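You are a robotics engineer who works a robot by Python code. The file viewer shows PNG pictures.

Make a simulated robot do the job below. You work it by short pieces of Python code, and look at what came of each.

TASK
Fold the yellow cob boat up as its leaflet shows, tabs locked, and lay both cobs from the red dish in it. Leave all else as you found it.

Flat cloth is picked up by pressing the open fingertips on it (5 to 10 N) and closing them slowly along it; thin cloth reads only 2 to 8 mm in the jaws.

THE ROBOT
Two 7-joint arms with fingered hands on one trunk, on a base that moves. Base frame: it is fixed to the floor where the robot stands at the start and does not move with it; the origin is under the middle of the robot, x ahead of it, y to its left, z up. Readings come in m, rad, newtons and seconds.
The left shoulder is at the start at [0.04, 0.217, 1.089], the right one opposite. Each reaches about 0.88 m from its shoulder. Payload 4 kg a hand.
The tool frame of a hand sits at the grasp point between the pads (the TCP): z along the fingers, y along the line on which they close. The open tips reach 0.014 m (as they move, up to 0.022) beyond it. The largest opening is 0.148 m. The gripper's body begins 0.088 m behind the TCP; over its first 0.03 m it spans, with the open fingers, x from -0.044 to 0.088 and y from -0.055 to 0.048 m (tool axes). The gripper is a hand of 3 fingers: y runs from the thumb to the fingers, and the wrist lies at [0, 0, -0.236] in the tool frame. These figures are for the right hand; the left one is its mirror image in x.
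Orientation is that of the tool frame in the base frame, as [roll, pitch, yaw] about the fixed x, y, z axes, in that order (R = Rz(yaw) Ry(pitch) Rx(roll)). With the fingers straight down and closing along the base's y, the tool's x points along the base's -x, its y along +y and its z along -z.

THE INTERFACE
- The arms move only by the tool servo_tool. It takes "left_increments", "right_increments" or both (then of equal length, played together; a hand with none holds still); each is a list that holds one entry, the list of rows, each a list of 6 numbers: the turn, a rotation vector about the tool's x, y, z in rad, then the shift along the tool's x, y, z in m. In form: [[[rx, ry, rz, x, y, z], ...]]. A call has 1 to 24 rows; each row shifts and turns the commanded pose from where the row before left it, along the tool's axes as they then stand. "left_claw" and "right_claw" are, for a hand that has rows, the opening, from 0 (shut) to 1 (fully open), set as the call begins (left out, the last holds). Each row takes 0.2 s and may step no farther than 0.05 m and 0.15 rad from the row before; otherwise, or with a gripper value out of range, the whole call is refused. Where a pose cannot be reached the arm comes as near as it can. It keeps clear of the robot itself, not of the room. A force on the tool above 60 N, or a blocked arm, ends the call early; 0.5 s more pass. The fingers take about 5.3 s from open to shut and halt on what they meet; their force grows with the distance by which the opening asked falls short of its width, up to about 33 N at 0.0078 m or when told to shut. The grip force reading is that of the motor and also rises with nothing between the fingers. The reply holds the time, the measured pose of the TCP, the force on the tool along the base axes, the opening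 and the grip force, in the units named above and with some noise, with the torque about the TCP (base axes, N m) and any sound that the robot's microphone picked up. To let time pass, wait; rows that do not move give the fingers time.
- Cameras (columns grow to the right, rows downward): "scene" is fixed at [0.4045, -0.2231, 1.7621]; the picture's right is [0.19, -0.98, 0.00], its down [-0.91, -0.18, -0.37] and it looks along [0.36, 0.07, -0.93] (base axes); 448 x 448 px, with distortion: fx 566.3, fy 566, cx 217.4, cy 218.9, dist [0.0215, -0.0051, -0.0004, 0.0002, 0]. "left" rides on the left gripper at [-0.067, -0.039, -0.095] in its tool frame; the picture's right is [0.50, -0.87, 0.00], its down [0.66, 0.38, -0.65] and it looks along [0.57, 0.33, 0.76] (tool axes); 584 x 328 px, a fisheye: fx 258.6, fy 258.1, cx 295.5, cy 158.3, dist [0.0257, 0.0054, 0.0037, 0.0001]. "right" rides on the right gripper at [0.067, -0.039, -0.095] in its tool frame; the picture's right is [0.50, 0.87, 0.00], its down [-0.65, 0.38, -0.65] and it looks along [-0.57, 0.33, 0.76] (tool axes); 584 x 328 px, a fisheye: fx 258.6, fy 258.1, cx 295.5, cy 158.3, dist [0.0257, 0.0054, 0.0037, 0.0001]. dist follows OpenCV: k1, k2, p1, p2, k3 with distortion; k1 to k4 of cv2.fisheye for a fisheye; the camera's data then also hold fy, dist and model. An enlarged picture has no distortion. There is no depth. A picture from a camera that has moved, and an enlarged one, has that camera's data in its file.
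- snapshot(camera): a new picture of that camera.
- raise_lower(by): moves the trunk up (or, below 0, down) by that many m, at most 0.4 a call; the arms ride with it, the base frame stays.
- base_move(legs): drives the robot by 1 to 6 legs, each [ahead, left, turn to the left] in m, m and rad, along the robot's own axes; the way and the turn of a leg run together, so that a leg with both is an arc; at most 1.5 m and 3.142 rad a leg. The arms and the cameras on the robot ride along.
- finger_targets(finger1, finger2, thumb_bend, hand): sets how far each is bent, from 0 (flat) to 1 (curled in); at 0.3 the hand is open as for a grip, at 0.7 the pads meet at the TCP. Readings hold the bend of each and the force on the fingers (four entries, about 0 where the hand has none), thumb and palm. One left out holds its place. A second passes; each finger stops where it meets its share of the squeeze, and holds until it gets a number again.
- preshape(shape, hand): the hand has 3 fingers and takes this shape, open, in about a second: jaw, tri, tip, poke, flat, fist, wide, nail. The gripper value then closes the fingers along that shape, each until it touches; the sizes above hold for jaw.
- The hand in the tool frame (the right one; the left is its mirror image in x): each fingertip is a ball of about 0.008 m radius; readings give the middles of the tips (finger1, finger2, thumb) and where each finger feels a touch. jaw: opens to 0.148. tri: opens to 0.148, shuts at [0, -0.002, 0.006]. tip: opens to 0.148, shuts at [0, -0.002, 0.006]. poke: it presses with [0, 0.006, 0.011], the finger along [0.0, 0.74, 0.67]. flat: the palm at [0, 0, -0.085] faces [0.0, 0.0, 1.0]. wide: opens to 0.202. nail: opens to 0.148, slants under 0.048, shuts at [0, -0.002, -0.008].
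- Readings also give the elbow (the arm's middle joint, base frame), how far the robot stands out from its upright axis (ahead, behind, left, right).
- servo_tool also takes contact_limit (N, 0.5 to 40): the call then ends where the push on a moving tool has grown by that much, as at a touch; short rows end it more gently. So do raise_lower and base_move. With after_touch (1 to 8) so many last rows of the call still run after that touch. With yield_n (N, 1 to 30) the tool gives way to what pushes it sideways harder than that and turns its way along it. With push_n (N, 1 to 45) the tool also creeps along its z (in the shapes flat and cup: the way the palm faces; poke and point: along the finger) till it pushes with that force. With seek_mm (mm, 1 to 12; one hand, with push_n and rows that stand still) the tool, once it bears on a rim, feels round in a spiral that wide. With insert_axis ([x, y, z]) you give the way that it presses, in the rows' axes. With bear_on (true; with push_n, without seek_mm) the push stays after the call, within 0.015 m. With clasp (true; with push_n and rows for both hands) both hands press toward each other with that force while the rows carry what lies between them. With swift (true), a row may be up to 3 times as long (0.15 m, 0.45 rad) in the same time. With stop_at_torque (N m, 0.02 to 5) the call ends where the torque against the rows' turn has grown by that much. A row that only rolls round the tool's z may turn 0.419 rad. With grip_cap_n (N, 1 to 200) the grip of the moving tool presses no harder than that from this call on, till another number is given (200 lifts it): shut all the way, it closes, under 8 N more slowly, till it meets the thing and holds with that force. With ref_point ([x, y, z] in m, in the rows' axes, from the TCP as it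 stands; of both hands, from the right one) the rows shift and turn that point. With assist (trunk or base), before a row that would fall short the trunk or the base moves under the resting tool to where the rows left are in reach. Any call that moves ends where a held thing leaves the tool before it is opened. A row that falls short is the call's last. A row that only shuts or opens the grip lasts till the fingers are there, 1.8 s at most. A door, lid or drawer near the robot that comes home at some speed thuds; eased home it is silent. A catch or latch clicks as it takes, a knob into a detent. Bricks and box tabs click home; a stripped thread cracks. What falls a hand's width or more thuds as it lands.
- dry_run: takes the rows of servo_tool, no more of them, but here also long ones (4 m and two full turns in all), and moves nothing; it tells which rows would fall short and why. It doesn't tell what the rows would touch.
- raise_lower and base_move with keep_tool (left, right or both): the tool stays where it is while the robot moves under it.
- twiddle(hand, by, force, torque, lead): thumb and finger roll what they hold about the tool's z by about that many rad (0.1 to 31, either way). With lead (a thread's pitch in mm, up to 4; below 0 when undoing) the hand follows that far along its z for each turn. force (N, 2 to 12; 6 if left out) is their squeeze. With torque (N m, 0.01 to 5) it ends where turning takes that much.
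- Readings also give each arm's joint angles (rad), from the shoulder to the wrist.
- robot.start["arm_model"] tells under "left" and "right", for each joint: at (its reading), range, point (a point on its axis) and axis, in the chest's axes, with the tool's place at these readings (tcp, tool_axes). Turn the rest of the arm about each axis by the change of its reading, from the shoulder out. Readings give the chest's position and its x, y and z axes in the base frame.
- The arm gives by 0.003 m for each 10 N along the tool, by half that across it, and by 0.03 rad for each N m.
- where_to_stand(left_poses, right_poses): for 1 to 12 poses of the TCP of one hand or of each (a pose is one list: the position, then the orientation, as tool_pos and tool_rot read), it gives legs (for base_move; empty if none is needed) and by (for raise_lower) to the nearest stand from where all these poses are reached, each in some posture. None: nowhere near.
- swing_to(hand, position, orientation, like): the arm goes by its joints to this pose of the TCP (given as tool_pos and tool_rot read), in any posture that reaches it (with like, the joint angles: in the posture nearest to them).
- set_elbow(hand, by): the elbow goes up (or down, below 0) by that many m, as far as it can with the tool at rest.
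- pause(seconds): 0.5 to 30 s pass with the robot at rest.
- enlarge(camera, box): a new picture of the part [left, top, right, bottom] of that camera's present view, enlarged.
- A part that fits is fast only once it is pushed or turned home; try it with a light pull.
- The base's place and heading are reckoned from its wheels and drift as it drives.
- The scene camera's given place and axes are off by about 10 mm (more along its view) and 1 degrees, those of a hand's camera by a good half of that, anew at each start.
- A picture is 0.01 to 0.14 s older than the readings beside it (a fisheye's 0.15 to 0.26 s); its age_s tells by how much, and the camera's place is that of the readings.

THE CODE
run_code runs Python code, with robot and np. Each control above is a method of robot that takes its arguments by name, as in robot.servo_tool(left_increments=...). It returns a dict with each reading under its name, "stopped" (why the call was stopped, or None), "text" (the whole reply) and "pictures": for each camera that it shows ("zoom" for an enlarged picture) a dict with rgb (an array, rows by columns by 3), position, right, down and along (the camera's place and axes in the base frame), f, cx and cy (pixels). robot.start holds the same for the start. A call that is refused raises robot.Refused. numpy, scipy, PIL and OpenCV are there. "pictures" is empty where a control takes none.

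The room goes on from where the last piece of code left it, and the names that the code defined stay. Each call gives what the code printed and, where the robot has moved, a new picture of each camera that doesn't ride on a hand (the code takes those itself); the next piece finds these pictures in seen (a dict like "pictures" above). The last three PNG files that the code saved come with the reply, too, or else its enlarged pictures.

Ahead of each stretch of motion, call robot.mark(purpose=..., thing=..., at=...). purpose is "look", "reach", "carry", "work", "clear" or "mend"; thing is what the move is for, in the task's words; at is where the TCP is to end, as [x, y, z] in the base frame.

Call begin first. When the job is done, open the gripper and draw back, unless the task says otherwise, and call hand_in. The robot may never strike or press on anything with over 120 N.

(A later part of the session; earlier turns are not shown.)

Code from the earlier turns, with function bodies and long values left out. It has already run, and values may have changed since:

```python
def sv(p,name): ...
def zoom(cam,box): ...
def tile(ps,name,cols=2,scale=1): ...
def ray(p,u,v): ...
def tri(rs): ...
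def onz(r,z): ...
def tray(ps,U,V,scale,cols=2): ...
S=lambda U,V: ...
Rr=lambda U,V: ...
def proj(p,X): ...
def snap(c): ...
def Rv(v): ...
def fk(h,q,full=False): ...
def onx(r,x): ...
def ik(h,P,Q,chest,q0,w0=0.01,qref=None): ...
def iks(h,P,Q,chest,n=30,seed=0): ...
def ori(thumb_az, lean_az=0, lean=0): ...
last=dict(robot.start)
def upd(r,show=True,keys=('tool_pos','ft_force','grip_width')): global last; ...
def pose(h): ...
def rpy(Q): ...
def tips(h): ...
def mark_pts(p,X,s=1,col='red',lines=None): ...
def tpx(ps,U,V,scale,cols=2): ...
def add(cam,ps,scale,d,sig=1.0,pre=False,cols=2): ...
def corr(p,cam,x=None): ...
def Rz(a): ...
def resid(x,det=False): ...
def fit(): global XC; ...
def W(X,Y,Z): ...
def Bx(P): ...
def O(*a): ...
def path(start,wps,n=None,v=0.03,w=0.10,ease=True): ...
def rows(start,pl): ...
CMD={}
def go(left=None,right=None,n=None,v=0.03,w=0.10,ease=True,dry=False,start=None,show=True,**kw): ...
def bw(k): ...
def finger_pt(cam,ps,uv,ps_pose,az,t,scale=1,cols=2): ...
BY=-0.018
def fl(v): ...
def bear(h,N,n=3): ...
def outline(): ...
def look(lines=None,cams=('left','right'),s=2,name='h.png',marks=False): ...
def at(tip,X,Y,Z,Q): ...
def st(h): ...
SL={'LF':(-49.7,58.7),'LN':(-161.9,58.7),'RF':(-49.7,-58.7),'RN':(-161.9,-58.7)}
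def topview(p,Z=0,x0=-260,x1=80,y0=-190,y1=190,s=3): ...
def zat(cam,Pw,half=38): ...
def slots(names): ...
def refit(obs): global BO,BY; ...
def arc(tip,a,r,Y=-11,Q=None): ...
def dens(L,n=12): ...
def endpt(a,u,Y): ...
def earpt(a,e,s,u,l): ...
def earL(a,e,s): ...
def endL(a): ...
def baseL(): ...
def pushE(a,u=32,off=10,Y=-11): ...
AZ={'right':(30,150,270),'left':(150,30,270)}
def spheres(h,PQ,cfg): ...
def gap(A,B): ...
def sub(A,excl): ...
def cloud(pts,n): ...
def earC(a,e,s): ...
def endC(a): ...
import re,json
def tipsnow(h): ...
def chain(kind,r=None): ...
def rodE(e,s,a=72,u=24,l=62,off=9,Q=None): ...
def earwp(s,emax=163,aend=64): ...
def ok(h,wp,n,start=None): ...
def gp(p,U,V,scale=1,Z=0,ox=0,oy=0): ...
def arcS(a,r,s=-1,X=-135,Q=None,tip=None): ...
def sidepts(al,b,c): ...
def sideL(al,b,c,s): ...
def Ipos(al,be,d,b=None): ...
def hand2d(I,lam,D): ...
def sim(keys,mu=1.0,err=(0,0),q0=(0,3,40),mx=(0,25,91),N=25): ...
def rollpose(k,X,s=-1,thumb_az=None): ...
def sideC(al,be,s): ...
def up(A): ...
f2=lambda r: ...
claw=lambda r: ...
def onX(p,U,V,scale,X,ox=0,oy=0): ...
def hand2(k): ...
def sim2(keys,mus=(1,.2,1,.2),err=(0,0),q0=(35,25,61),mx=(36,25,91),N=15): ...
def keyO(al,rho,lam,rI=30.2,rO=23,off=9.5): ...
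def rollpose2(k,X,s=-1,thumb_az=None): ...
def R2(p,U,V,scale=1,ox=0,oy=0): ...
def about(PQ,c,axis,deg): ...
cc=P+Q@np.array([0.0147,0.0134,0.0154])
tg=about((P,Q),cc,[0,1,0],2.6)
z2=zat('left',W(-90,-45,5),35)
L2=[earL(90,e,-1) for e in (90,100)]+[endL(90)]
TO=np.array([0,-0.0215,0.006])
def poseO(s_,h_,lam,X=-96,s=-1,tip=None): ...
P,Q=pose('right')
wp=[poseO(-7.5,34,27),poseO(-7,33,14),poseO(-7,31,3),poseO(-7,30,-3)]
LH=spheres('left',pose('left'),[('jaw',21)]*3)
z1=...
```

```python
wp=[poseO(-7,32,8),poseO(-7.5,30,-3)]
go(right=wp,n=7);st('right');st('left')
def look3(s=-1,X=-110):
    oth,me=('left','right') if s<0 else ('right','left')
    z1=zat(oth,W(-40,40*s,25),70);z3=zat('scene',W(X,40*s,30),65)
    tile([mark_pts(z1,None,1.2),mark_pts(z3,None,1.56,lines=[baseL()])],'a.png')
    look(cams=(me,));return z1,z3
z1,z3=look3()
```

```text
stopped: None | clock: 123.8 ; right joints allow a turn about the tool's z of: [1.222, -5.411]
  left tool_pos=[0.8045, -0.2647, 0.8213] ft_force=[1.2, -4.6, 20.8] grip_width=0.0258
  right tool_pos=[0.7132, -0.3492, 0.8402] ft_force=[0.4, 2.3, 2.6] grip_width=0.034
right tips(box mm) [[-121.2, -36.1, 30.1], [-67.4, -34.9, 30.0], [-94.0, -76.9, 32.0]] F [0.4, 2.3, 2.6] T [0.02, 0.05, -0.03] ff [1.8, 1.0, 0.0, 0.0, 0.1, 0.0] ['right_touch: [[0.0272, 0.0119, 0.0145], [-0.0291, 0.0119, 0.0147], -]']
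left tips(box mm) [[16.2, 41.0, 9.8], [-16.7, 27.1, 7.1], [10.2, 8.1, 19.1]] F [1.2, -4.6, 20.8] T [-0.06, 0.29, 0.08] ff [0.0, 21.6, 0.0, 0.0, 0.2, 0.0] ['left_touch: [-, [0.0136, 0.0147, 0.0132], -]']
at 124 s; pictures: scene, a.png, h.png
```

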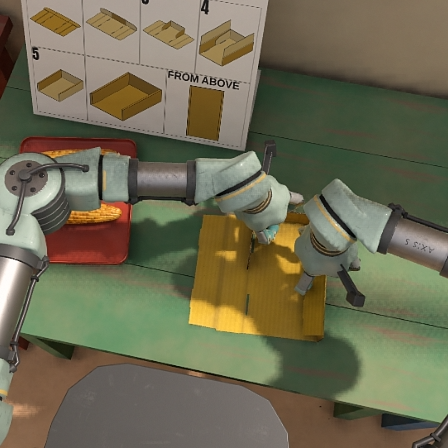

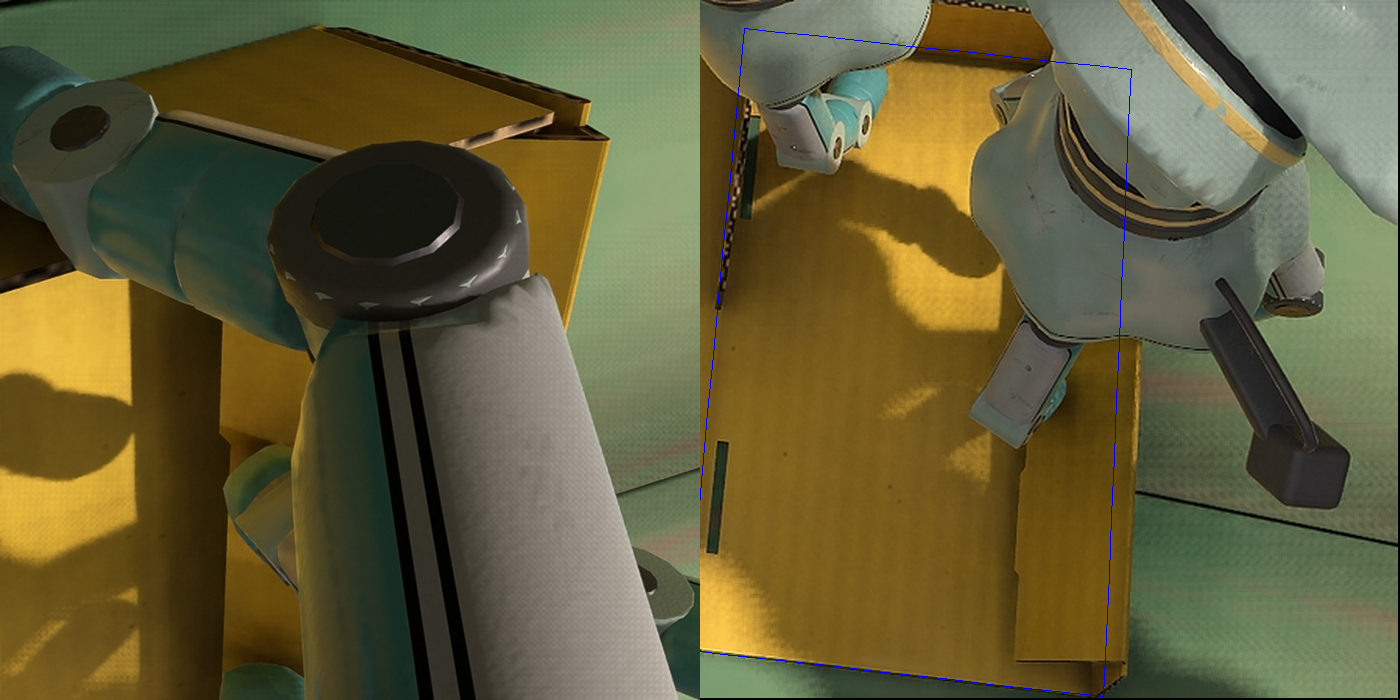

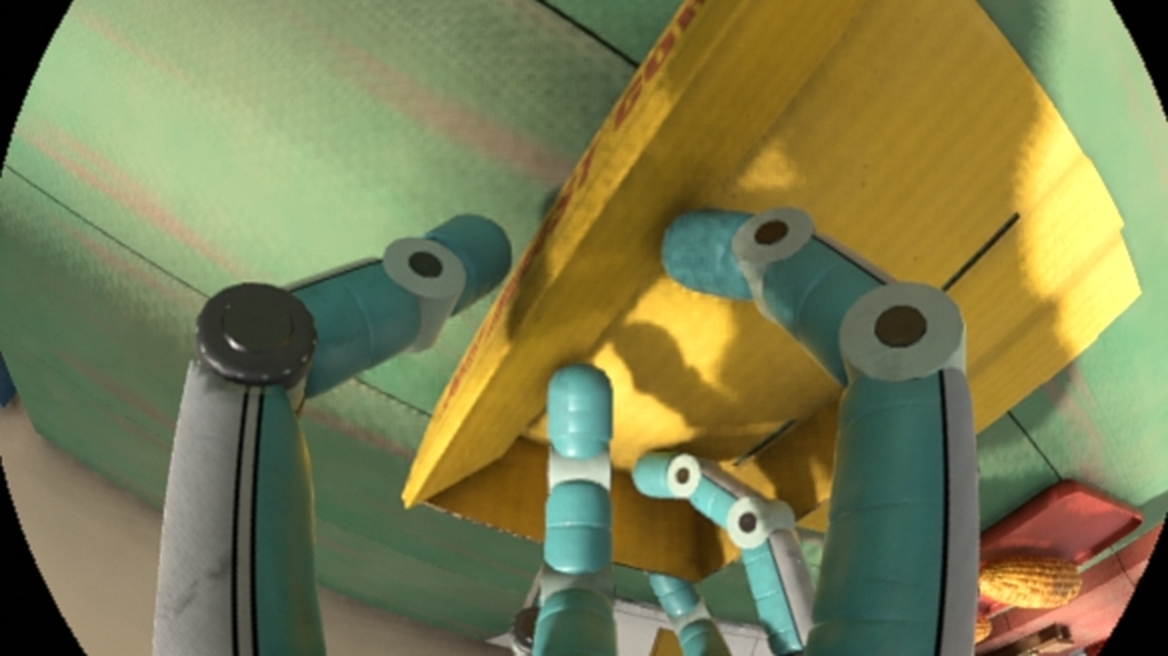

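```python
tg=rollpose((14.8,20+3,-3,23.5),-96)
robot.mark(purpose='work',thing='tabs of the right flap',at=fl(tg[0]))
go(right=[tg],n=7,ease=False,right_claw=0.03,grip_cap_n=12);st('right');st('left');print(last['right_finger_force'])
z1,z3=look3()
```

```text
stopped: None | clock: 125.5 ; right joints allow a turn about the tool's z of: [1.222, -5.411]
  left tool_pos=[0.8043, -0.2647, 0.8215] ft_force=[1.5, -4.5, 22.5] grip_width=0.0255
  right tool_pos=[0.7118, -0.3559, 0.8341] ft_force=[-0.9, 1.4, 11.0] grip_width=0.0146
right tips(box mm) [[-103.4, -49.2, 27.5], [-90.4, -49.0, 27.5], [-96.3, -69.0, 25.5]] F [-0.9, 1.4, 11.0] T [0.01, 0.02, -0.04] ff [8.4, 7.8, 0.0, 0.0, 12.8, 0.1] ['right_touch: [[0.0061, 0.0038, 0.0084], [-0.0052, 0.0045, 0.0086], [0.0, -0.0058, 0.0052]]']
left tips(box mm) [[16.0, 41.1, 10.0], [-16.9, 27.1, 7.3], [10.0, 8.1, 19.3]] F [1.5, -4.5, 22.5] T [-0.05, 0.33, 0.08] ff [0.1, 21.9, 0.1, 0.0, 0.3, 0.0] ['left_touch: [-, [0.0139, 0.0136, 0.0147], -]']
12.6
at 126 s; pictures: scene, a.png, h.png
```

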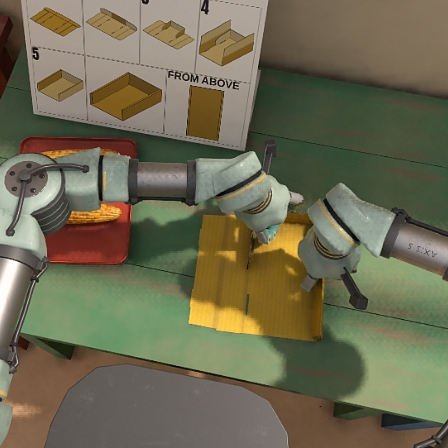

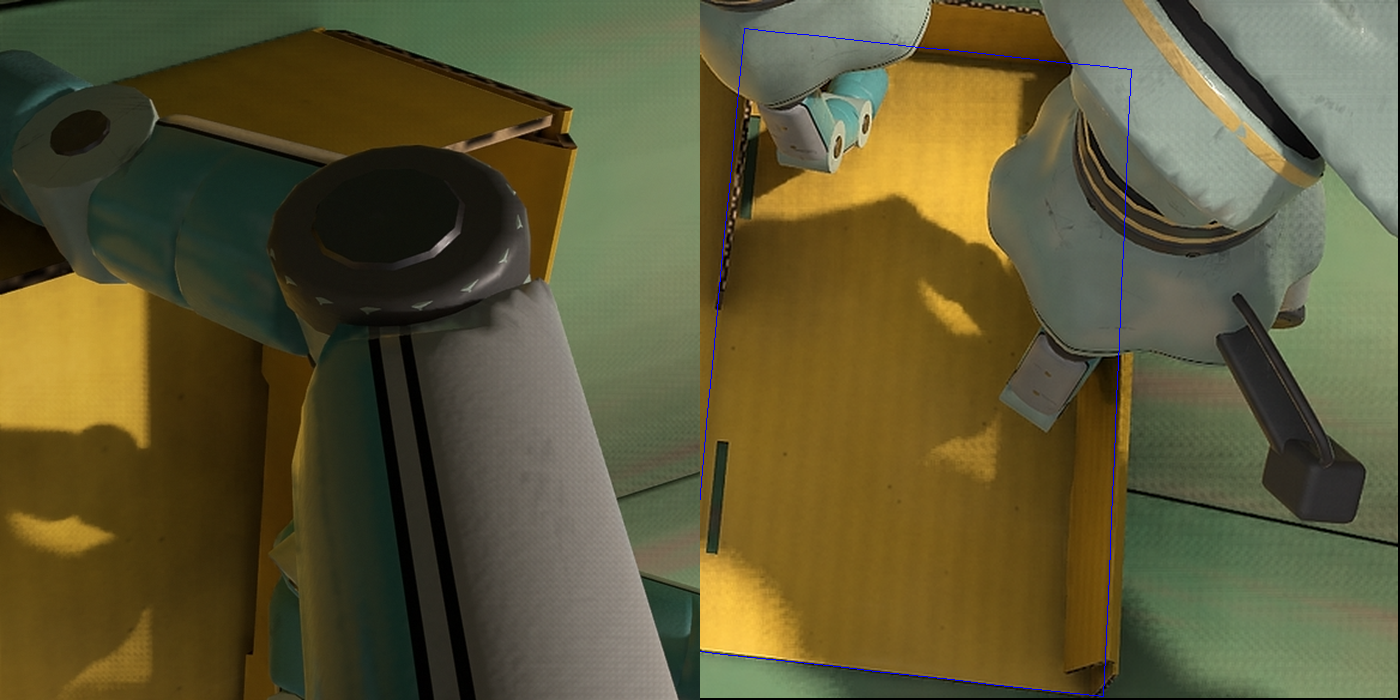

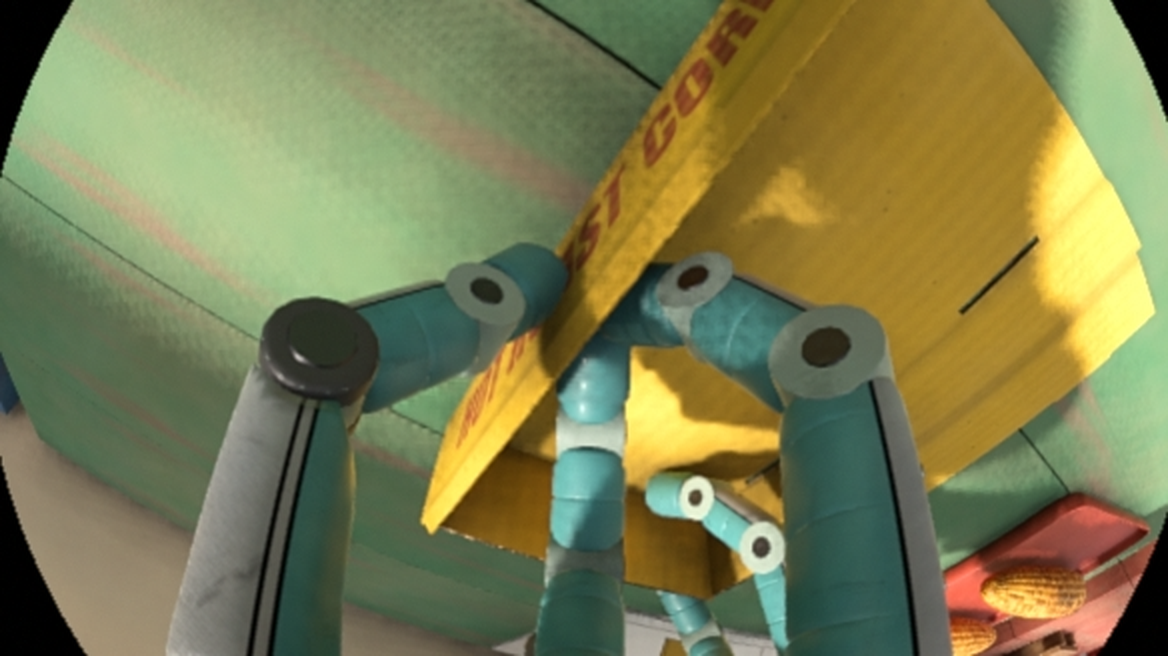

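```python
z3=zat('scene',W(-185,-60,15),24);z2=zat('right',W(-15,-55,10),35)
LL=[baseL()]+[dens([(-180,-56.8,-1),(-143.8,-56.8,-1),(-143.8,-60.6,-1),(-180,-60.6,-1),(-180,-56.8,-1)])]
tile([mark_pts(z3,None,1.56,lines=LL),mark_pts(z2,None,1.2)],'a.png')
o,ims=slots(['LN']);print(o)
```

```text
{'LN': array([-161.625,   60.068])}
at 126 s; pictures: a.png
```

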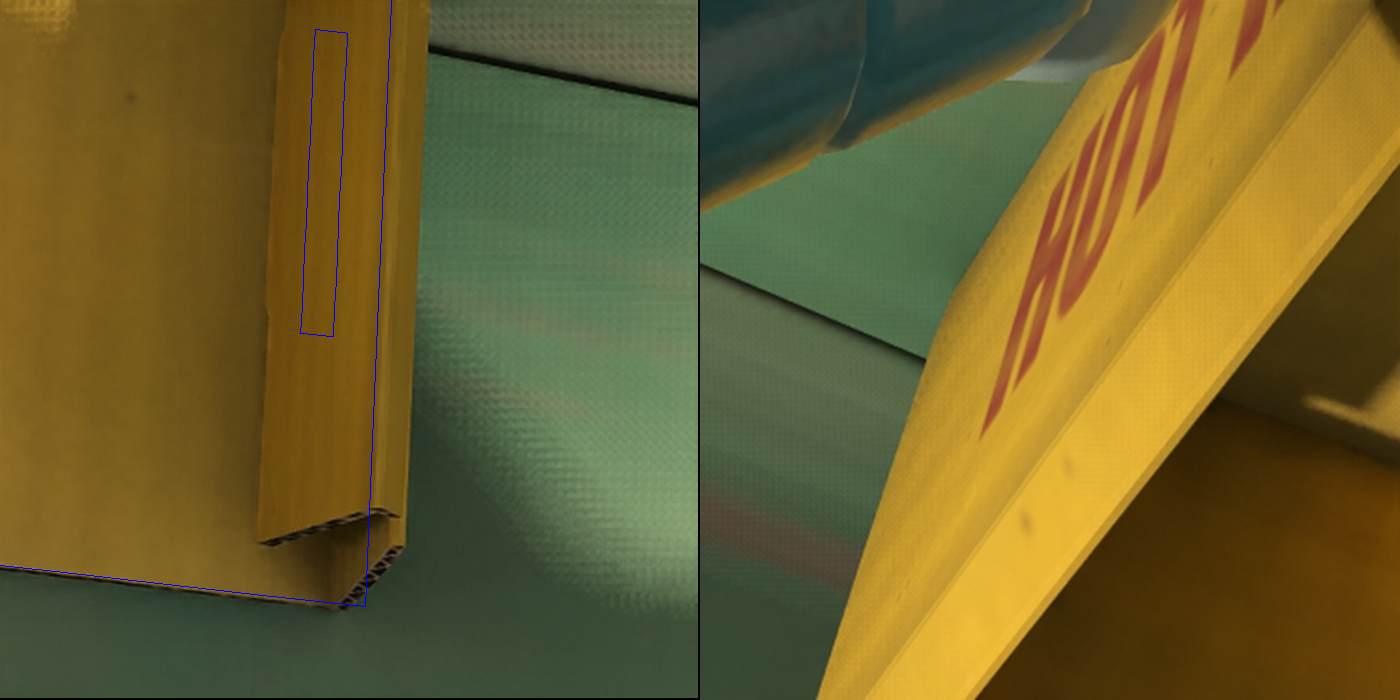

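```python
P,Q=CMD['right']
go(right=[(P+Rz(BY)@[0,-0.0015,0.0025],Q)],n=6,ease=False,start=CMD,right_claw=0.0,grip_cap_n=28);st('right');st('left');print(last['right_finger_force'])
z3=zat('scene',W(-185,-60,15),24);z1=zat('left',W(-30,-50,20),60)
tile([mark_pts(z3,None,1.56,lines=LL),mark_pts(z1,None,1.2)],'a.png')
```

```text
stopped: None | clock: 127.0 ; right joints allow a turn about the tool's z of: [1.222, -5.411]
  left tool_pos=[0.8043, -0.2647, 0.8217] ft_force=[0.4, -3.4, 23.4] grip_width=0.0251
  right tool_pos=[0.7105, -0.3575, 0.8314] ft_force=[1.6, 0.6, 1.5] grip_width=0.014
right tips(box mm) [[-103.6, -51.6, 25.3], [-92.3, -50.6, 25.6], [-97.6, -67.1, 23.6]] F [1.6, 0.6, 1.5] T [0.07, 0.02, 0.0] ff [0.0, 0.0, 0.0, 0.0, 25.2, 0.0] ['right_touch: [-, -, [0.0001, -0.0032, 0.0039]]']
left tips(box mm) [[16.0, 41.1, 10.2], [-16.9, 27.1, 7.5], [10.0, 8.1, 19.5]] F [0.4, -3.4, 23.4] T [-0.02, 0.31, 0.05] ff [0.0, 23.2, 0.0, 0.0, 0.0, 0.0] ['left_touch: [-, [0.0143, 0.0133, 0.0147], -]']
27.9
at 127 s; pictures: scene, a.png
```

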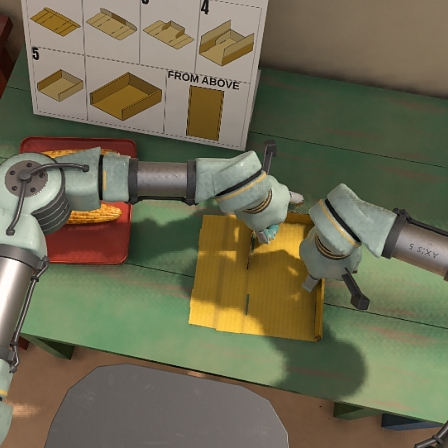

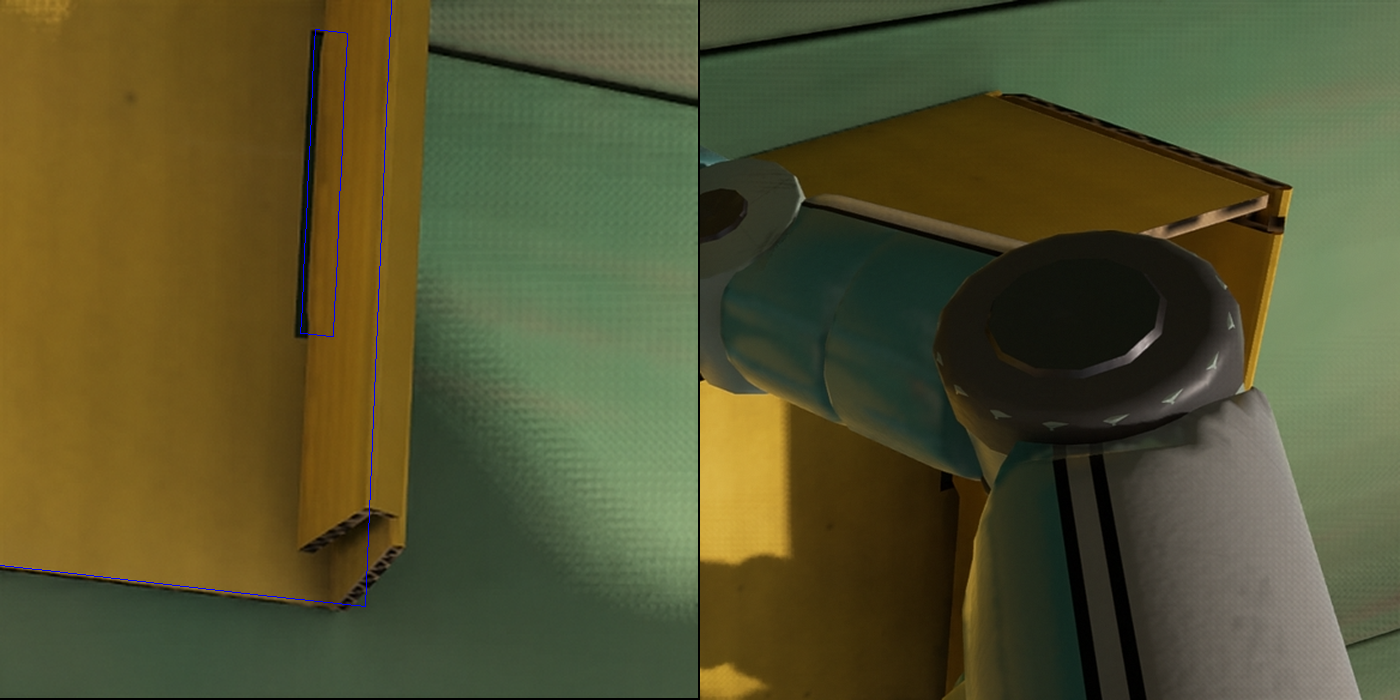

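```python
print(last['text'])
z1=zat('left',W(-33,-57,0),16);z2=zat('left',W(-3,-61,40),16);z3=zat('left',W(-165,-57,0),18);z4=zat('scene',W(-205,-60,20),10)
tile([z1,z2,z3,mark_pts(z4,None,1.3)],'a.png')
```

```text
clock: 127.0
left_tool_pos: [0.8043, -0.2647, 0.8217]
left_tool_rot: [-2.769, 0.074, -2.674]
left_ft_force: [0.4, -3.4, 23.4]
left_still pressing with: 22
left_wrist_torque: [-0.02, 0.31, 0.05]
left_grip_width: 0.0251
left_finger_force: 0.1
left_shape: jaw
left_bend: [0.63, 0.63, 0.63]
left_finger forces: [0.0, 23.2, 0.0, 0.0, 0.0, 0.0]
left_fingertips: [[-0.018, 0.0103, 0.0055], [0.0179, 0.0103, 0.0055], [-0.0003, -0.0196, 0.0058]]
left_touch: [-, [0.0143, 0.0133, 0.0147], -]
left_joint angles: [1.517, 0.147, -1.641, 1.517, -2.189, 1.361, -0.079]
left_elbow: [0.6628, 0.0716, 1.0647]
right_tool_pos: [0.7105, -0.3575, 0.8314]
right_tool_rot: [-3.091, 0.003, -3.076]
right_ft_force: [1.6, 0.6, 1.5]
right_wrist_torque: [0.07, 0.02, 0.0]
right_grip_width: 0.014
right_finger_force: 27.9
right_shape: jaw
right_bend: [0.71, 0.71, 0.68]
right_finger forces: [0.0, 0.0, 0.0, 0.0, 25.2, 0.0]
right_fingertips: [[0.0057, 0.008, 0.0017], [-0.0056, 0.009, 0.0014], [-0.0003, -0.0074, 0.0042]]
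right_touch: [-, -, [0.0001, -0.0032, 0.0039]]
right_joint angles: [1.702, 0.689, -1.82, 1.977, -2.091, 1.714, 2.251]
right_elbow: [0.5963, -0.5934, 1.1189]
right joints allow a turn about the tool's z of: [1.222, -5.411]
trunk travel left (down, up): [-0.258, 0.247]
robot x, y, heading: [0.262, -0.1658, -0.006]
stands out: [0.623, 0.276, 0.299, 0.497]
chest position: [0.263, -0.1679, 1.0876]
chest axes: [[1.0, -0.0041, -0.0024], [0.0041, 1.0, 0.0008], [0.0024, -0.0009, 1.0]]
at 127 s; pictures: a.png
```

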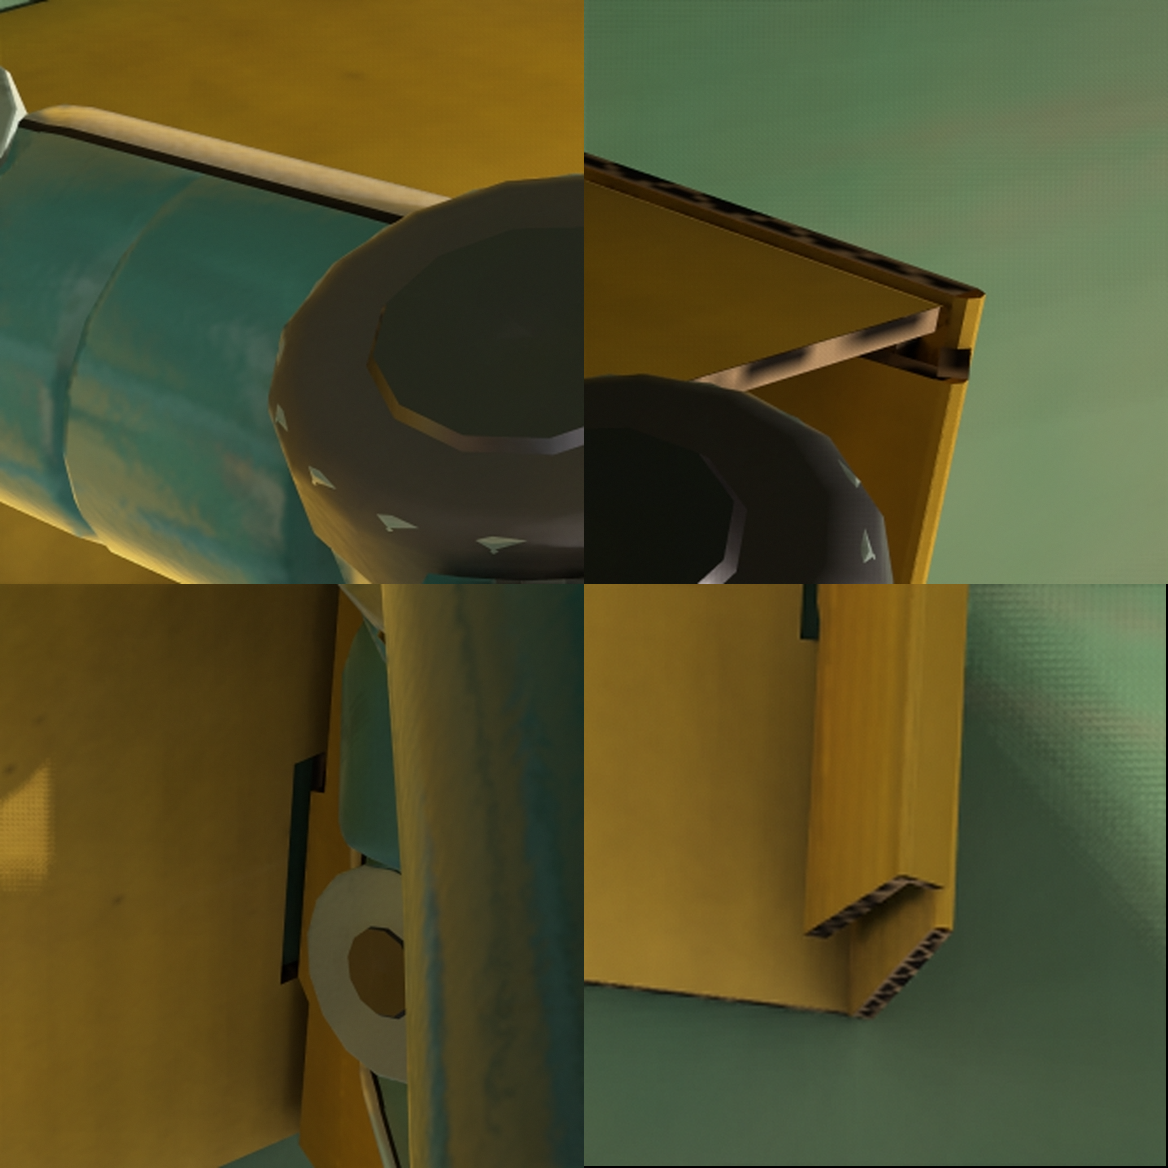

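```python
P,Q=CMD['right']
go(right=[(P+[0,0,-0.005],Q)],n=7,ease=False,start=CMD,right_claw=0.0,grip_cap_n=9);st('right');st('left');print(last['right_finger_force'])
z2=zat('left',W(-3,-61,40),16);z3=zat('left',W(-165,-57,0),18);z4=zat('scene',W(-205,-60,20),10)
tile([z2,z3,mark_pts(z4,None,1.3)],'a.png',cols=3,scale=0.85)
```

```text
stopped: None | clock: 128.5 ; right joints allow a turn about the tool's z of: [1.222, -5.411]
  left tool_pos=[0.8042, -0.2646, 0.8217] ft_force=[1.3, -2.8, 23.4] grip_width=0.0251
  right tool_pos=[0.7103, -0.3572, 0.8311] ft_force=[0.6, -0.4, 13.0] grip_width=0.0133
right tips(box mm) [[-103.9, -49.5, 24.9], [-92.2, -50.6, 25.0], [-98.1, -68.4, 23.5]] F [0.6, -0.4, 13.0] T [0.0, 0.02, -0.04] ff [8.6, 8.7, 0.0, 0.0, 10.9, 0.0] ['right_touch: [[0.0049, 0.0046, 0.0017], [-0.0036, 0.0055, 0.0029], [0.0001, -0.0027, 0.0039]]']
left tips(box mm) [[15.9, 41.2, 10.2], [-17.0, 27.2, 7.5], [9.9, 8.2, 19.5]] F [1.3, -2.8, 23.4] T [-0.01, 0.31, 0.06] ff [0.0, 22.3, 0.0, 0.0, 0.2, 0.0] ['left_touch: [-, [0.0144, 0.0145, 0.0151], -]']
8.8
at 129 s; pictures: scene, a.png
```

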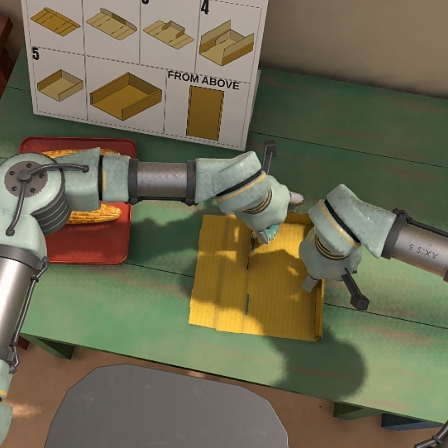

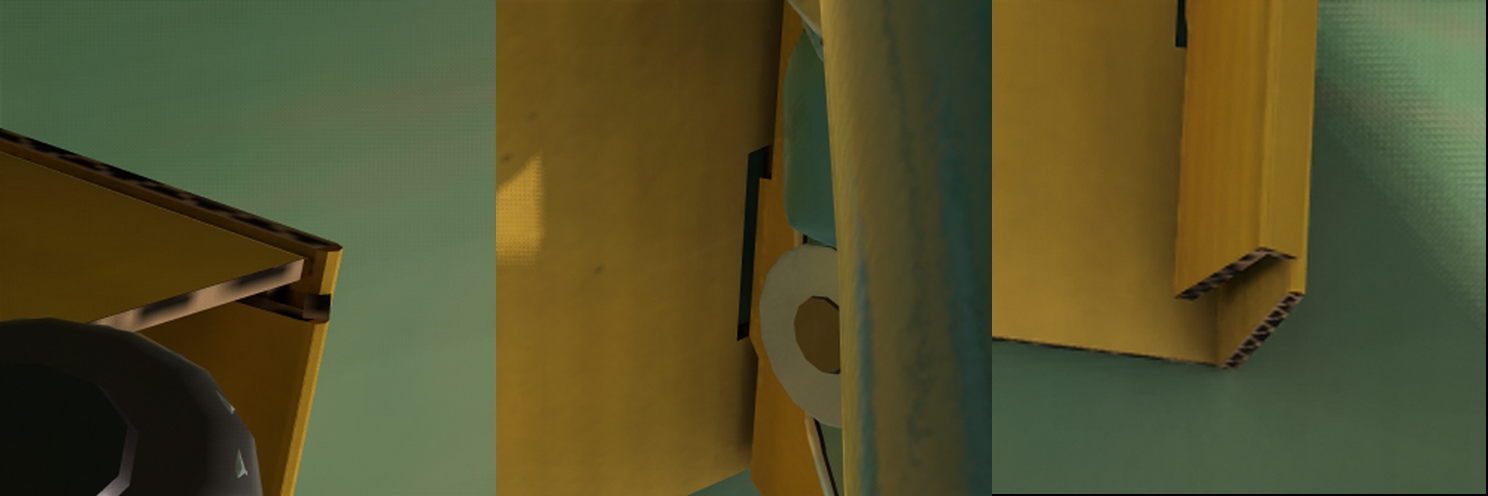

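```python
_zoom=zoom
def zoom(cam,box):
    r=robot.enlarge(camera=cam,box=box)
    if re.search('sound|click|heard|thud|crack',r['text']): print('ZOOM TEXT',r['text'])
    return r['pictures']['zoom']
def lockview():
    z2=zat('left',W(-3,-61,40),16);z3=zat('left',W(-165,-57,0),18);z4=zat('scene',W(-205,-60,20),10)
    tile([z2,z3,mark_pts(z4,None,1.3)],'a.png',cols=3,scale=0.85)
P,Q=CMD['right']
go(right=[(P+Rz(BY)@[0,-0.001,0.002],Q)],n=6,ease=False,start=CMD,right_claw=0.0,grip_cap_n=3);st('right');print(last['right_finger_force'])
lockview()
```

```text
stopped: None | clock: 130.3 ; right joints allow a turn about the tool's z of: [1.222, -5.411]
  left tool_pos=[0.8045, -0.2643, 0.8207] ft_force=[1.5, -3.7, 20.4] grip_width=0.0269
  right tool_pos=[0.7112, -0.3573, 0.828] ft_force=[-0.3, 2.4, 2.5] grip_width=0.013
right tips(box mm) [[-106.6, -49.7, 19.7], [-88.0, -50.0, 18.9], [-96.7, -69.6, 19.3]] F [-0.3, 2.4, 2.5] T [0.05, -0.05, 0.0] ff [2.2, 2.5, 0.1, 0.0, 2.2, 0.0] ['right_touch: [[0.0092, 0.0041, 0.0039], [-0.0088, 0.0042, 0.0036], [-0.0003, -0.0032, 0.0051]]']
3.0
at 130 s; pictures: scene, a.png
```

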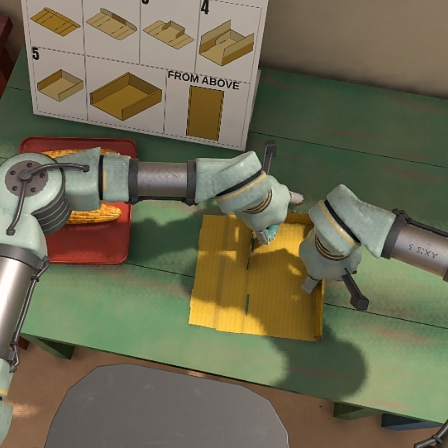

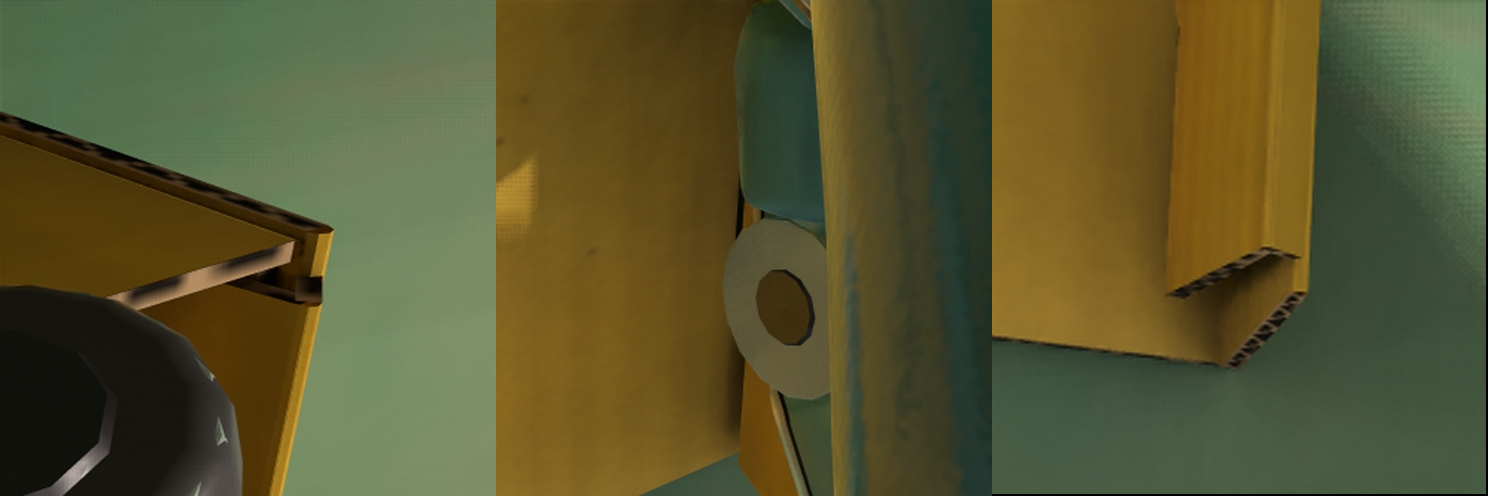

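```python
o,ims=slots(['LN']);print(o)
z4=zat('scene',W(-205,-60,20),10)
RH=spheres('right',pose('right'),[('jaw',12)]*3)
NL=np.array([0.0179-0.001,0.0103-0.0006,0.0152])
ch=np.array(last['chest position']);qL=np.array(last['left_joint angles'])
for laz,ll in ((90,15),(80,20),(90,22),(70,18),(60,15)):
    Q_=O(-60,laz,ll);pq=at(NL,-14,-58,45,Q_);A=spheres('left',pq,[('jaw',20.5)]*3)
    q,e=ik('left',*pq,ch,qL)
    print(laz,ll,gap(A,RH),gap(A,endC(90)),q.round(2),round(e,4))
za=zat('right',W(-10,-58,42),30)
tile([mark_pts(za,np.array([W(-14,-58,45),W(-4,-58,45)]),1.2),mark_pts(z4,np.array([W(-207.5,-58,45)]),1.56)],'a.png')
```

```text
{'LN': array([-161.625,   59.935])}
90 15 (np.float64(1.1), 'f1.0', 'f1.0') (np.float64(8.8), 'f0.2', 'end') [ 1.57 -0.21 -1.55  0.87 -1.95  1.61 -0.4 ] 0.0002
80 20 (np.float64(3.1), 'f1.0', 'f1.0') (np.float64(7.8), 'f0.2', 'end') [ 1.53 -0.17 -1.5   0.86 -1.91  1.59 -0.44] 0.0002
90 22 (np.float64(-0.6), 'f1.0', 'f1.0') (np.float64(7.8), 'f0.2', 'end') [ 1.52 -0.11 -1.5   1.01 -1.94  1.5  -0.32] 0.0001
70 18 (np.float64(6.1), 'f1.0', 'f1.0') (np.float64(7.9), 'f0.2', 'end') [ 1.54 -0.25 -1.51  0.68 -1.9   1.68 -0.58] 0.0003
60 15 (np.float64(8.5), 'f1.0', 'f1.0') (np.float64(8.3), 'f0.2', 'end') [ 1.56 -0.37 -1.54  0.43 -1.93  1.8  -0.75] 0.0008
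at 130 s; pictures: a.png
```

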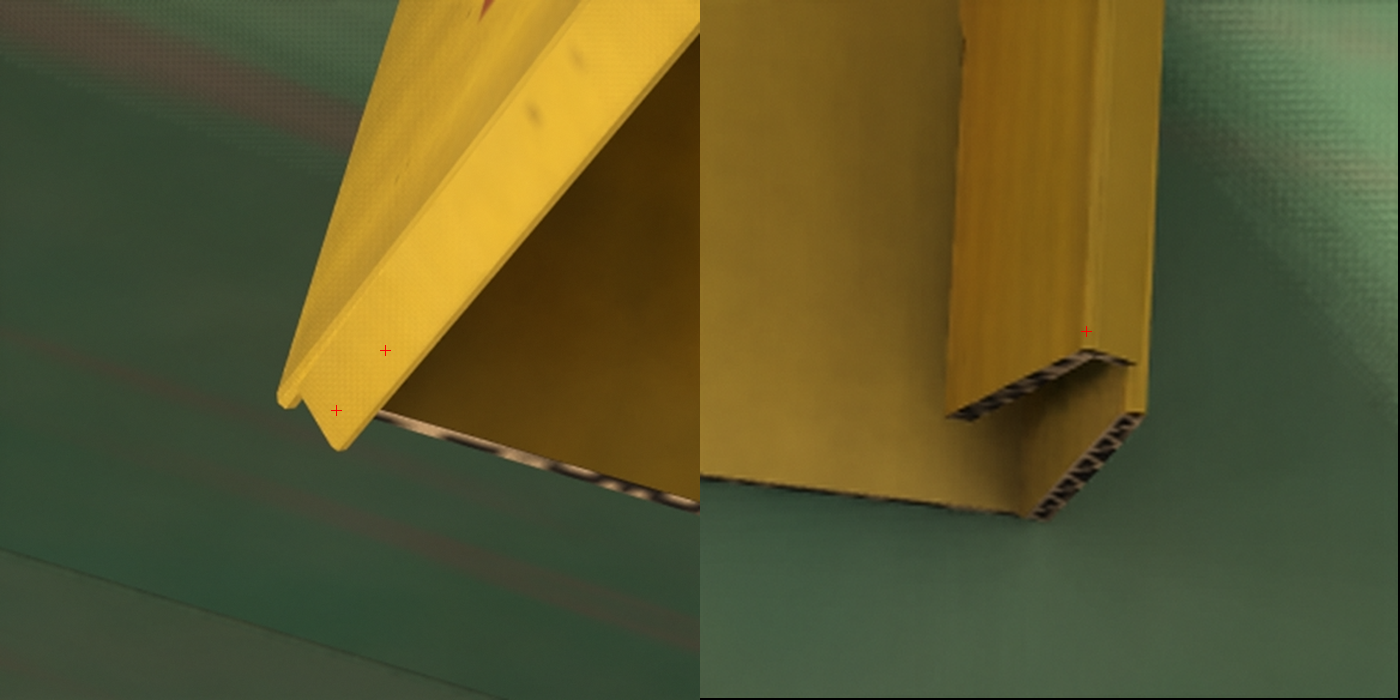

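```python
res=[]
for ta in range(-120,1,10):
  for fi,az in enumerate(AZ['left']):
    nl=np.array([19.3*np.cos(np.radians(az)),19.3*np.sin(np.radians(az)),15.2])/1000
    for laz,ll in ((90,10),(90,18),(70,18),(110,18),(80,25)):
        Q_=O(ta,laz,ll);pq=at(nl,-13,-58,45,Q_);A=spheres('left',pq,[('jaw',20.5)]*3)
        tdir=Rz(-BY)@Q_@np.array([-np.sin(np.radians(az)),np.cos(np.radians(az)),0])
        if abs(tdir[1])<0.6: continue
        g=gap(A,RH);res.append((float(g[0]),ta,fi,laz,ll,g[1:],tdir.round(2),pq))
res.sort(key=lambda r:-r[0])
for r in res[:14]:
    q,e=ik('left',*r[-1],ch,qL);print(r[:-1],q.round(2),round(e,4))
```

```text
(19.6, -110, 1, 70, 18, ('f1.0', 'f1.0'), array([ 0.75,  0.6 , -0.27])) [ 1.56 -0.3  -1.54  0.63 -1.86  1.68 -1.45] 0.0005
(16.7, -10, 1, 70, 18, ('f1.0', 'body'), array([-0.77,  0.63, -0.11])) [ 1.52 -0.18 -1.47  0.83 -1.96  1.69  0.37] 0.0001
(15.9, -100, 1, 80, 25, ('f1.0', 'f1.0'), array([ 0.63,  0.69, -0.37])) [ 1.51 -0.14 -1.48  0.9  -1.84  1.5  -1.11] 0.0002
(14.9, -100, 1, 70, 18, ('f1.0', 'f1.0'), array([ 0.63,  0.72, -0.29])) [ 1.56 -0.29 -1.53  0.63 -1.86  1.68 -1.29] 0.0005
(13.3, -20, 1, 70, 18, ('f1.0', 'body'), array([-0.65,  0.74, -0.15])) [ 1.52 -0.19 -1.48  0.8  -1.94  1.69  0.17] 0.0001
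(12.2, -20, 1, 80, 25, ('f1.0', 'body'), array([-0.65,  0.71, -0.27])) [ 1.46 -0.07 -1.42  1.01 -1.95  1.54  0.3 ] 0.0001
(11.3, -90, 1, 80, 25, ('f1.0', 'f1.0'), array([ 0.48,  0.78, -0.4 ])) [ 1.51 -0.14 -1.48  0.9  -1.85  1.51 -0.94] 0.0002
(11.0, -90, 1, 70, 18, ('f1.0', 'f1.0'), array([ 0.48,  0.82, -0.3 ])) [ 1.55 -0.29 -1.53  0.63 -1.87  1.68 -1.12] 0.0004
(11.0, -30, 1, 80, 25, ('f1.0', 'body'), array([-0.51,  0.8 , -0.32])) [ 1.47 -0.08 -1.43  0.99 -1.93  1.54  0.12] 0.0001
(10.8, -30, 1, 70, 18, ('f1.0', 'body'), array([-0.51,  0.84, -0.2 ])) [ 1.53 -0.21 -1.49  0.76 -1.93  1.69 -0.02] 0.0002
(9.7, -40, 1, 70, 18, ('f1.0', 'body'), array([-0.35,  0.9 , -0.24])) [ 1.53 -0.22 -1.5   0.73 -1.92  1.69 -0.21] 0.0002
(9.2, -10, 1, 90, 18, ('f1.0', 'body'), array([-0.77,  0.61, -0.2 ])) [ 1.5  -0.11 -1.46  1.04 -2.05  1.6   0.55] 0.0
(9.0, -50, 1, 70, 18, ('f1.0', 'f1.0'), array([-0.19,  0.94, -0.27])) [ 1.54 -0.24 -1.51  0.7  -1.9   1.69 -0.4 ] 0.0003
(8.3, -80, 1, 70, 18, ('f1.0', 'f1.0'), array([ 0.33,  0.89, -0.31])) [ 1.55 -0.28 -1.52  0.63 -1.88  1.69 -0.95] 0.0004
at 130 s; pictures: none, as the robot has not moved
```

```python
PQR=pose('right');cR=tips('right').mean(0)
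for d in (-15,-20):
    tR=about(PQR,cR,[0,1,0],d);RH2=spheres('right',tR,[('jaw',12)]*3)
    for laz,ll in ((100,12),(110,15)):
        pq=at(NL,-15,-58,45,O(-60,laz,ll));A=spheres('left',pq,[('jaw',20.5)]*3);q,e=ik('left',*pq,ch,qL)
        print(d,laz,ll,gap(A,RH2),gap(A,endC(90))[0],q.round(2),round(e,4))
tR=about(PQR,cR,[0,1,0],-20);tR=(tR[0]+[0,0,-0.001],tR[1])
QLp=O(-60,105,14)
PL,QL=pose('left')
wpL=[(PL+[0.003,0,0.03],QL),at(NL,-14,10,56,QLp),at(NL,-15,-45,58,QLp),at(NL,-15,-58,53,QLp)]
pl_=path(pose('left'),wpL,12);pr_=path(PQR,[tR],12)
print([(float(gap(spheres('left',a,[('jaw',20.5)]*3),spheres('right',b,[('jaw',12)]*3))[0]),float(gap(spheres('left',a,[('jaw',20.5)]*3),endC(90))[0])) for a,b in zip(pl_,pr_)])
go(left=wpL,right=[tR],n=12,dry=True)
```

```text
-15 100 12 (np.float64(15.3), 'f1.0', 'f1.0') 8.9 [ 1.59 -0.24 -1.59  0.86 -1.98  1.63 -0.37] 0.0002
-15 110 15 (np.float64(11.6), 'f1.0', 'f1.0') 9.0 [ 1.58 -0.18 -1.58  1.01 -2.01  1.55 -0.25] 0.0001
-20 100 12 (np.float64(19.8), 'f1.0', 'f1.0') 8.9 [ 1.59 -0.24 -1.59  0.86 -1.98  1.63 -0.37] 0.0002
-20 110 15 (np.float64(15.9), 'f1.0', 'f1.0') 9.0 [ 1.58 -0.18 -1.58  1.01 -2.01  1.55 -0.25] 0.0001
[(41.3, 2.4), (45.7, 4.1), (50.9, 4.6), (56.2, 7.5), (53.9, 12.4), (50.9, 16.5), (47.0, 17.5), (39.4, 18.1), (28.5, 18.4), (21.4, 18.6), (20.9, 17.4), (21.3, 14.5)]
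12 every row is in reach
left fingertips at the last pose, as now bent (base frame): [[0.821, -0.327, 0.852], [0.791, -0.347, 0.855], [0.823, -0.361, 0.859]]
right fingertips at the last pose, as now bent (base frame): [[0.702, -0.349, 0.818], [0.719, -0.348, 0.824], [0.712, -0.369, 0.821]]
at 130 s; pictures: scene
```

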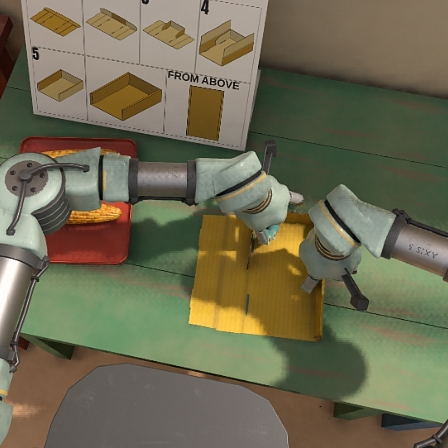

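```python
robot.mark(purpose='work',thing='tabs of the right flap',at=fl(tR[0]))
go(right=[tR],n=6,right_claw=0.0,grip_cap_n=7,show=False);st('right');st('left')
robot.mark(purpose='reach',thing='top of the right wall',at=fl(at(NL,-15,-58,53,QLp)[0]))
PL,QL=pose('left')
wpL=[(PL+[0.003,0,0.035],QL),at(NL,-14,10,62,QLp),at(NL,-15,-45,64,QLp),at(NL,-15,-58,60,QLp)]
go(left=wpL,n=12);st('left');st('right')
P,Q=pose('left');print(Bx(P+Q@NL))
o,ims=slots(['LN','LF']);print(o)
if len(o)>=2: refit([(SL[k],v) for k,v in o.items()])
za=zat('right',W(-10,-58,48),35);zb=zat('left',W(-10,-58,45),45);z4=zat('scene',W(-195,-60,20),14)
tile([mark_pts(za,np.r_[[P+Q@NL],tips('left')],1),mark_pts(zb,np.r_[[P+Q@NL],tips('left')],1,lines=[dens([(-4,-58,45),(-100,-58,45)])]),mark_pts(z4,None,1.3)],'a.png',cols=3,scale=0.85)
```

```text
right tips(box mm) [[-105.2, -51.0, 17.5], [-90.9, -50.8, 21.1], [-97.9, -68.2, 18.3]] F [0.7, 1.2, 2.3] T [0.0, 0.05, 0.02] ff [4.4, 3.6, 0.0, 0.0, 6.4, 0.0] ['right_touch: [[0.007, 0.0035, 0.0037], [-0.0073, 0.0032, 0.0034], [0.0006, -0.0028, 0.0048]]']
left tips(box mm) [[16.7, 42.0, 10.3], [-14.6, 28.0, 6.8], [10.6, 9.1, 19.5]] F [-0.5, -2.4, 23.3] T [-0.06, 0.41, 0.0] ff [0.1, 23.2, 0.0, 0.0, 0.5, 0.0] ['left_touch: [-, [0.0144, 0.0132, 0.0148], [0.0077, -0.0284, -0.0145]]']
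stopped: None | clock: 134.9 ; left joints allow a turn about the tool's z of: [2.618, -3.491]
  left tool_pos=[0.8099, -0.3456, 0.8652] ft_force=[0.4, 0.3, -0.1] grip_width=0.0257
  right tool_pos=[0.7095, -0.3575, 0.8264] ft_force=[0.9, 1.1, 3.7] grip_width=0.0112
left tips(box mm) [[13.0, -38.0, 52.5], [-16.7, -55.4, 53.3], [12.3, -71.9, 60.0]] F [0.4, 0.3, -0.1] T [-0.01, 0.0, -0.01] ff [0.0, 0.0, 0.0, 0.0, 0.0, 0.1] []
right tips(box mm) [[-104.4, -51.4, 16.8], [-90.5, -51.9, 21.9], [-97.2, -68.6, 17.9]] F [0.9, 1.1, 3.7] T [0.0, 0.02, 0.02] ff [4.8, 3.6, 0.0, 0.0, 7.3, 0.0] ['right_touch: [[0.0081, 0.0025, 0.0043], [-0.0078, 0.0024, 0.0042], [0.0, -0.0045, 0.0042]]']
[-16.4351 -57.8254  45.1699]
{'LN': array([-161.25  ,   59.0892])}
at 135 s; pictures: scene, a.png
```

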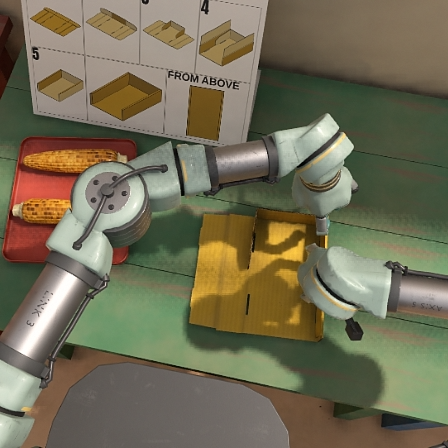

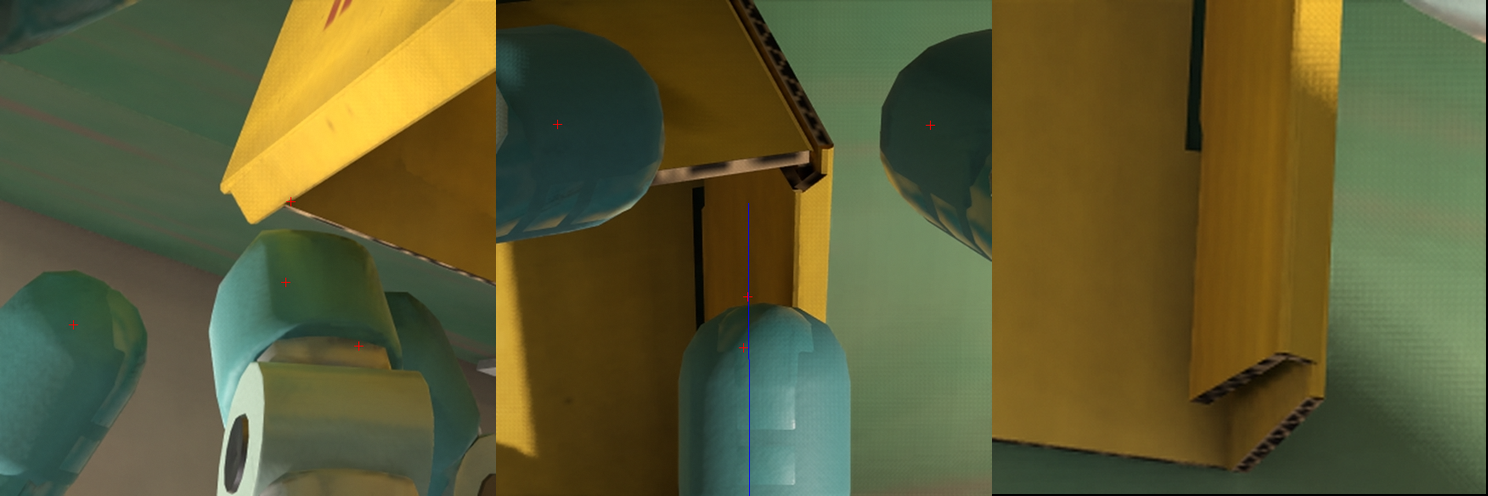

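```python
P,Q=pose('left')
robot.mark(purpose='work',thing='tabs of the right flap',at=fl(P+[0,-0.0045,-0.006]))
go(left=[(P+Rz(BY)@[0,-0.0045,-0.0005],Q),(P+Rz(BY)@[0,-0.0045,-0.014],Q)],n=10,ease=False,contact_limit=10);st('left');st('right')
def pv():
    za=zat('right',W(-10,-58,48),35);zb=zat('left',W(-10,-58,45),45);z4=zat('scene',W(-195,-60,20),14)
    tile([za,zb,mark_pts(z4,None,1.3)],'a.png',cols=3,scale=0.85)
pv()
```

```text
stopped: stopped in row 10 (left hand): the force on the tool changed by as much as was asked; the commanded pose now lies on the row's line, as far along as the tool got | clock: 137.4 ; left joints allow a turn about the tool's z of: [2.618, -3.491] ; stopped in row 10 (left hand): the force on the tool changed by as much as was asked; the commanded pose now lies on the row's line, as far along as the tool got
  left tool_pos=[0.8112, -0.3496, 0.8647] ft_force=[0.1, -0.2, 3.9] grip_width=0.0255
  right tool_pos=[0.7097, -0.3575, 0.8264] ft_force=[0.2, 0.5, 2.6] grip_width=0.0114
left tips(box mm) [[14.0, -42.1, 51.9], [-15.7, -59.5, 52.9], [13.3, -76.0, 59.5]] F [0.1, -0.2, 3.9] T [0.0, 0.07, -0.02] ff [0.0, 3.9, 0.0, 0.1, 0.0, 0.0] ['left_touch: [-, [0.0162, 0.0097, 0.0147], -]']
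right tips(box mm) [[-104.3, -51.4, 16.8], [-90.3, -51.9, 21.9], [-97.0, -68.6, 17.9]] F [0.2, 0.5, 2.6] T [0.01, 0.02, 0.01] ff [4.3, 4.3, 0.0, 0.1, 7.9, 0.0] ['right_touch: [[0.0081, 0.002, 0.0035], [-0.0084, 0.0018, 0.0037], [-0.0002, -0.0043, 0.0052]]']
at 137 s; pictures: scene, a.png
```

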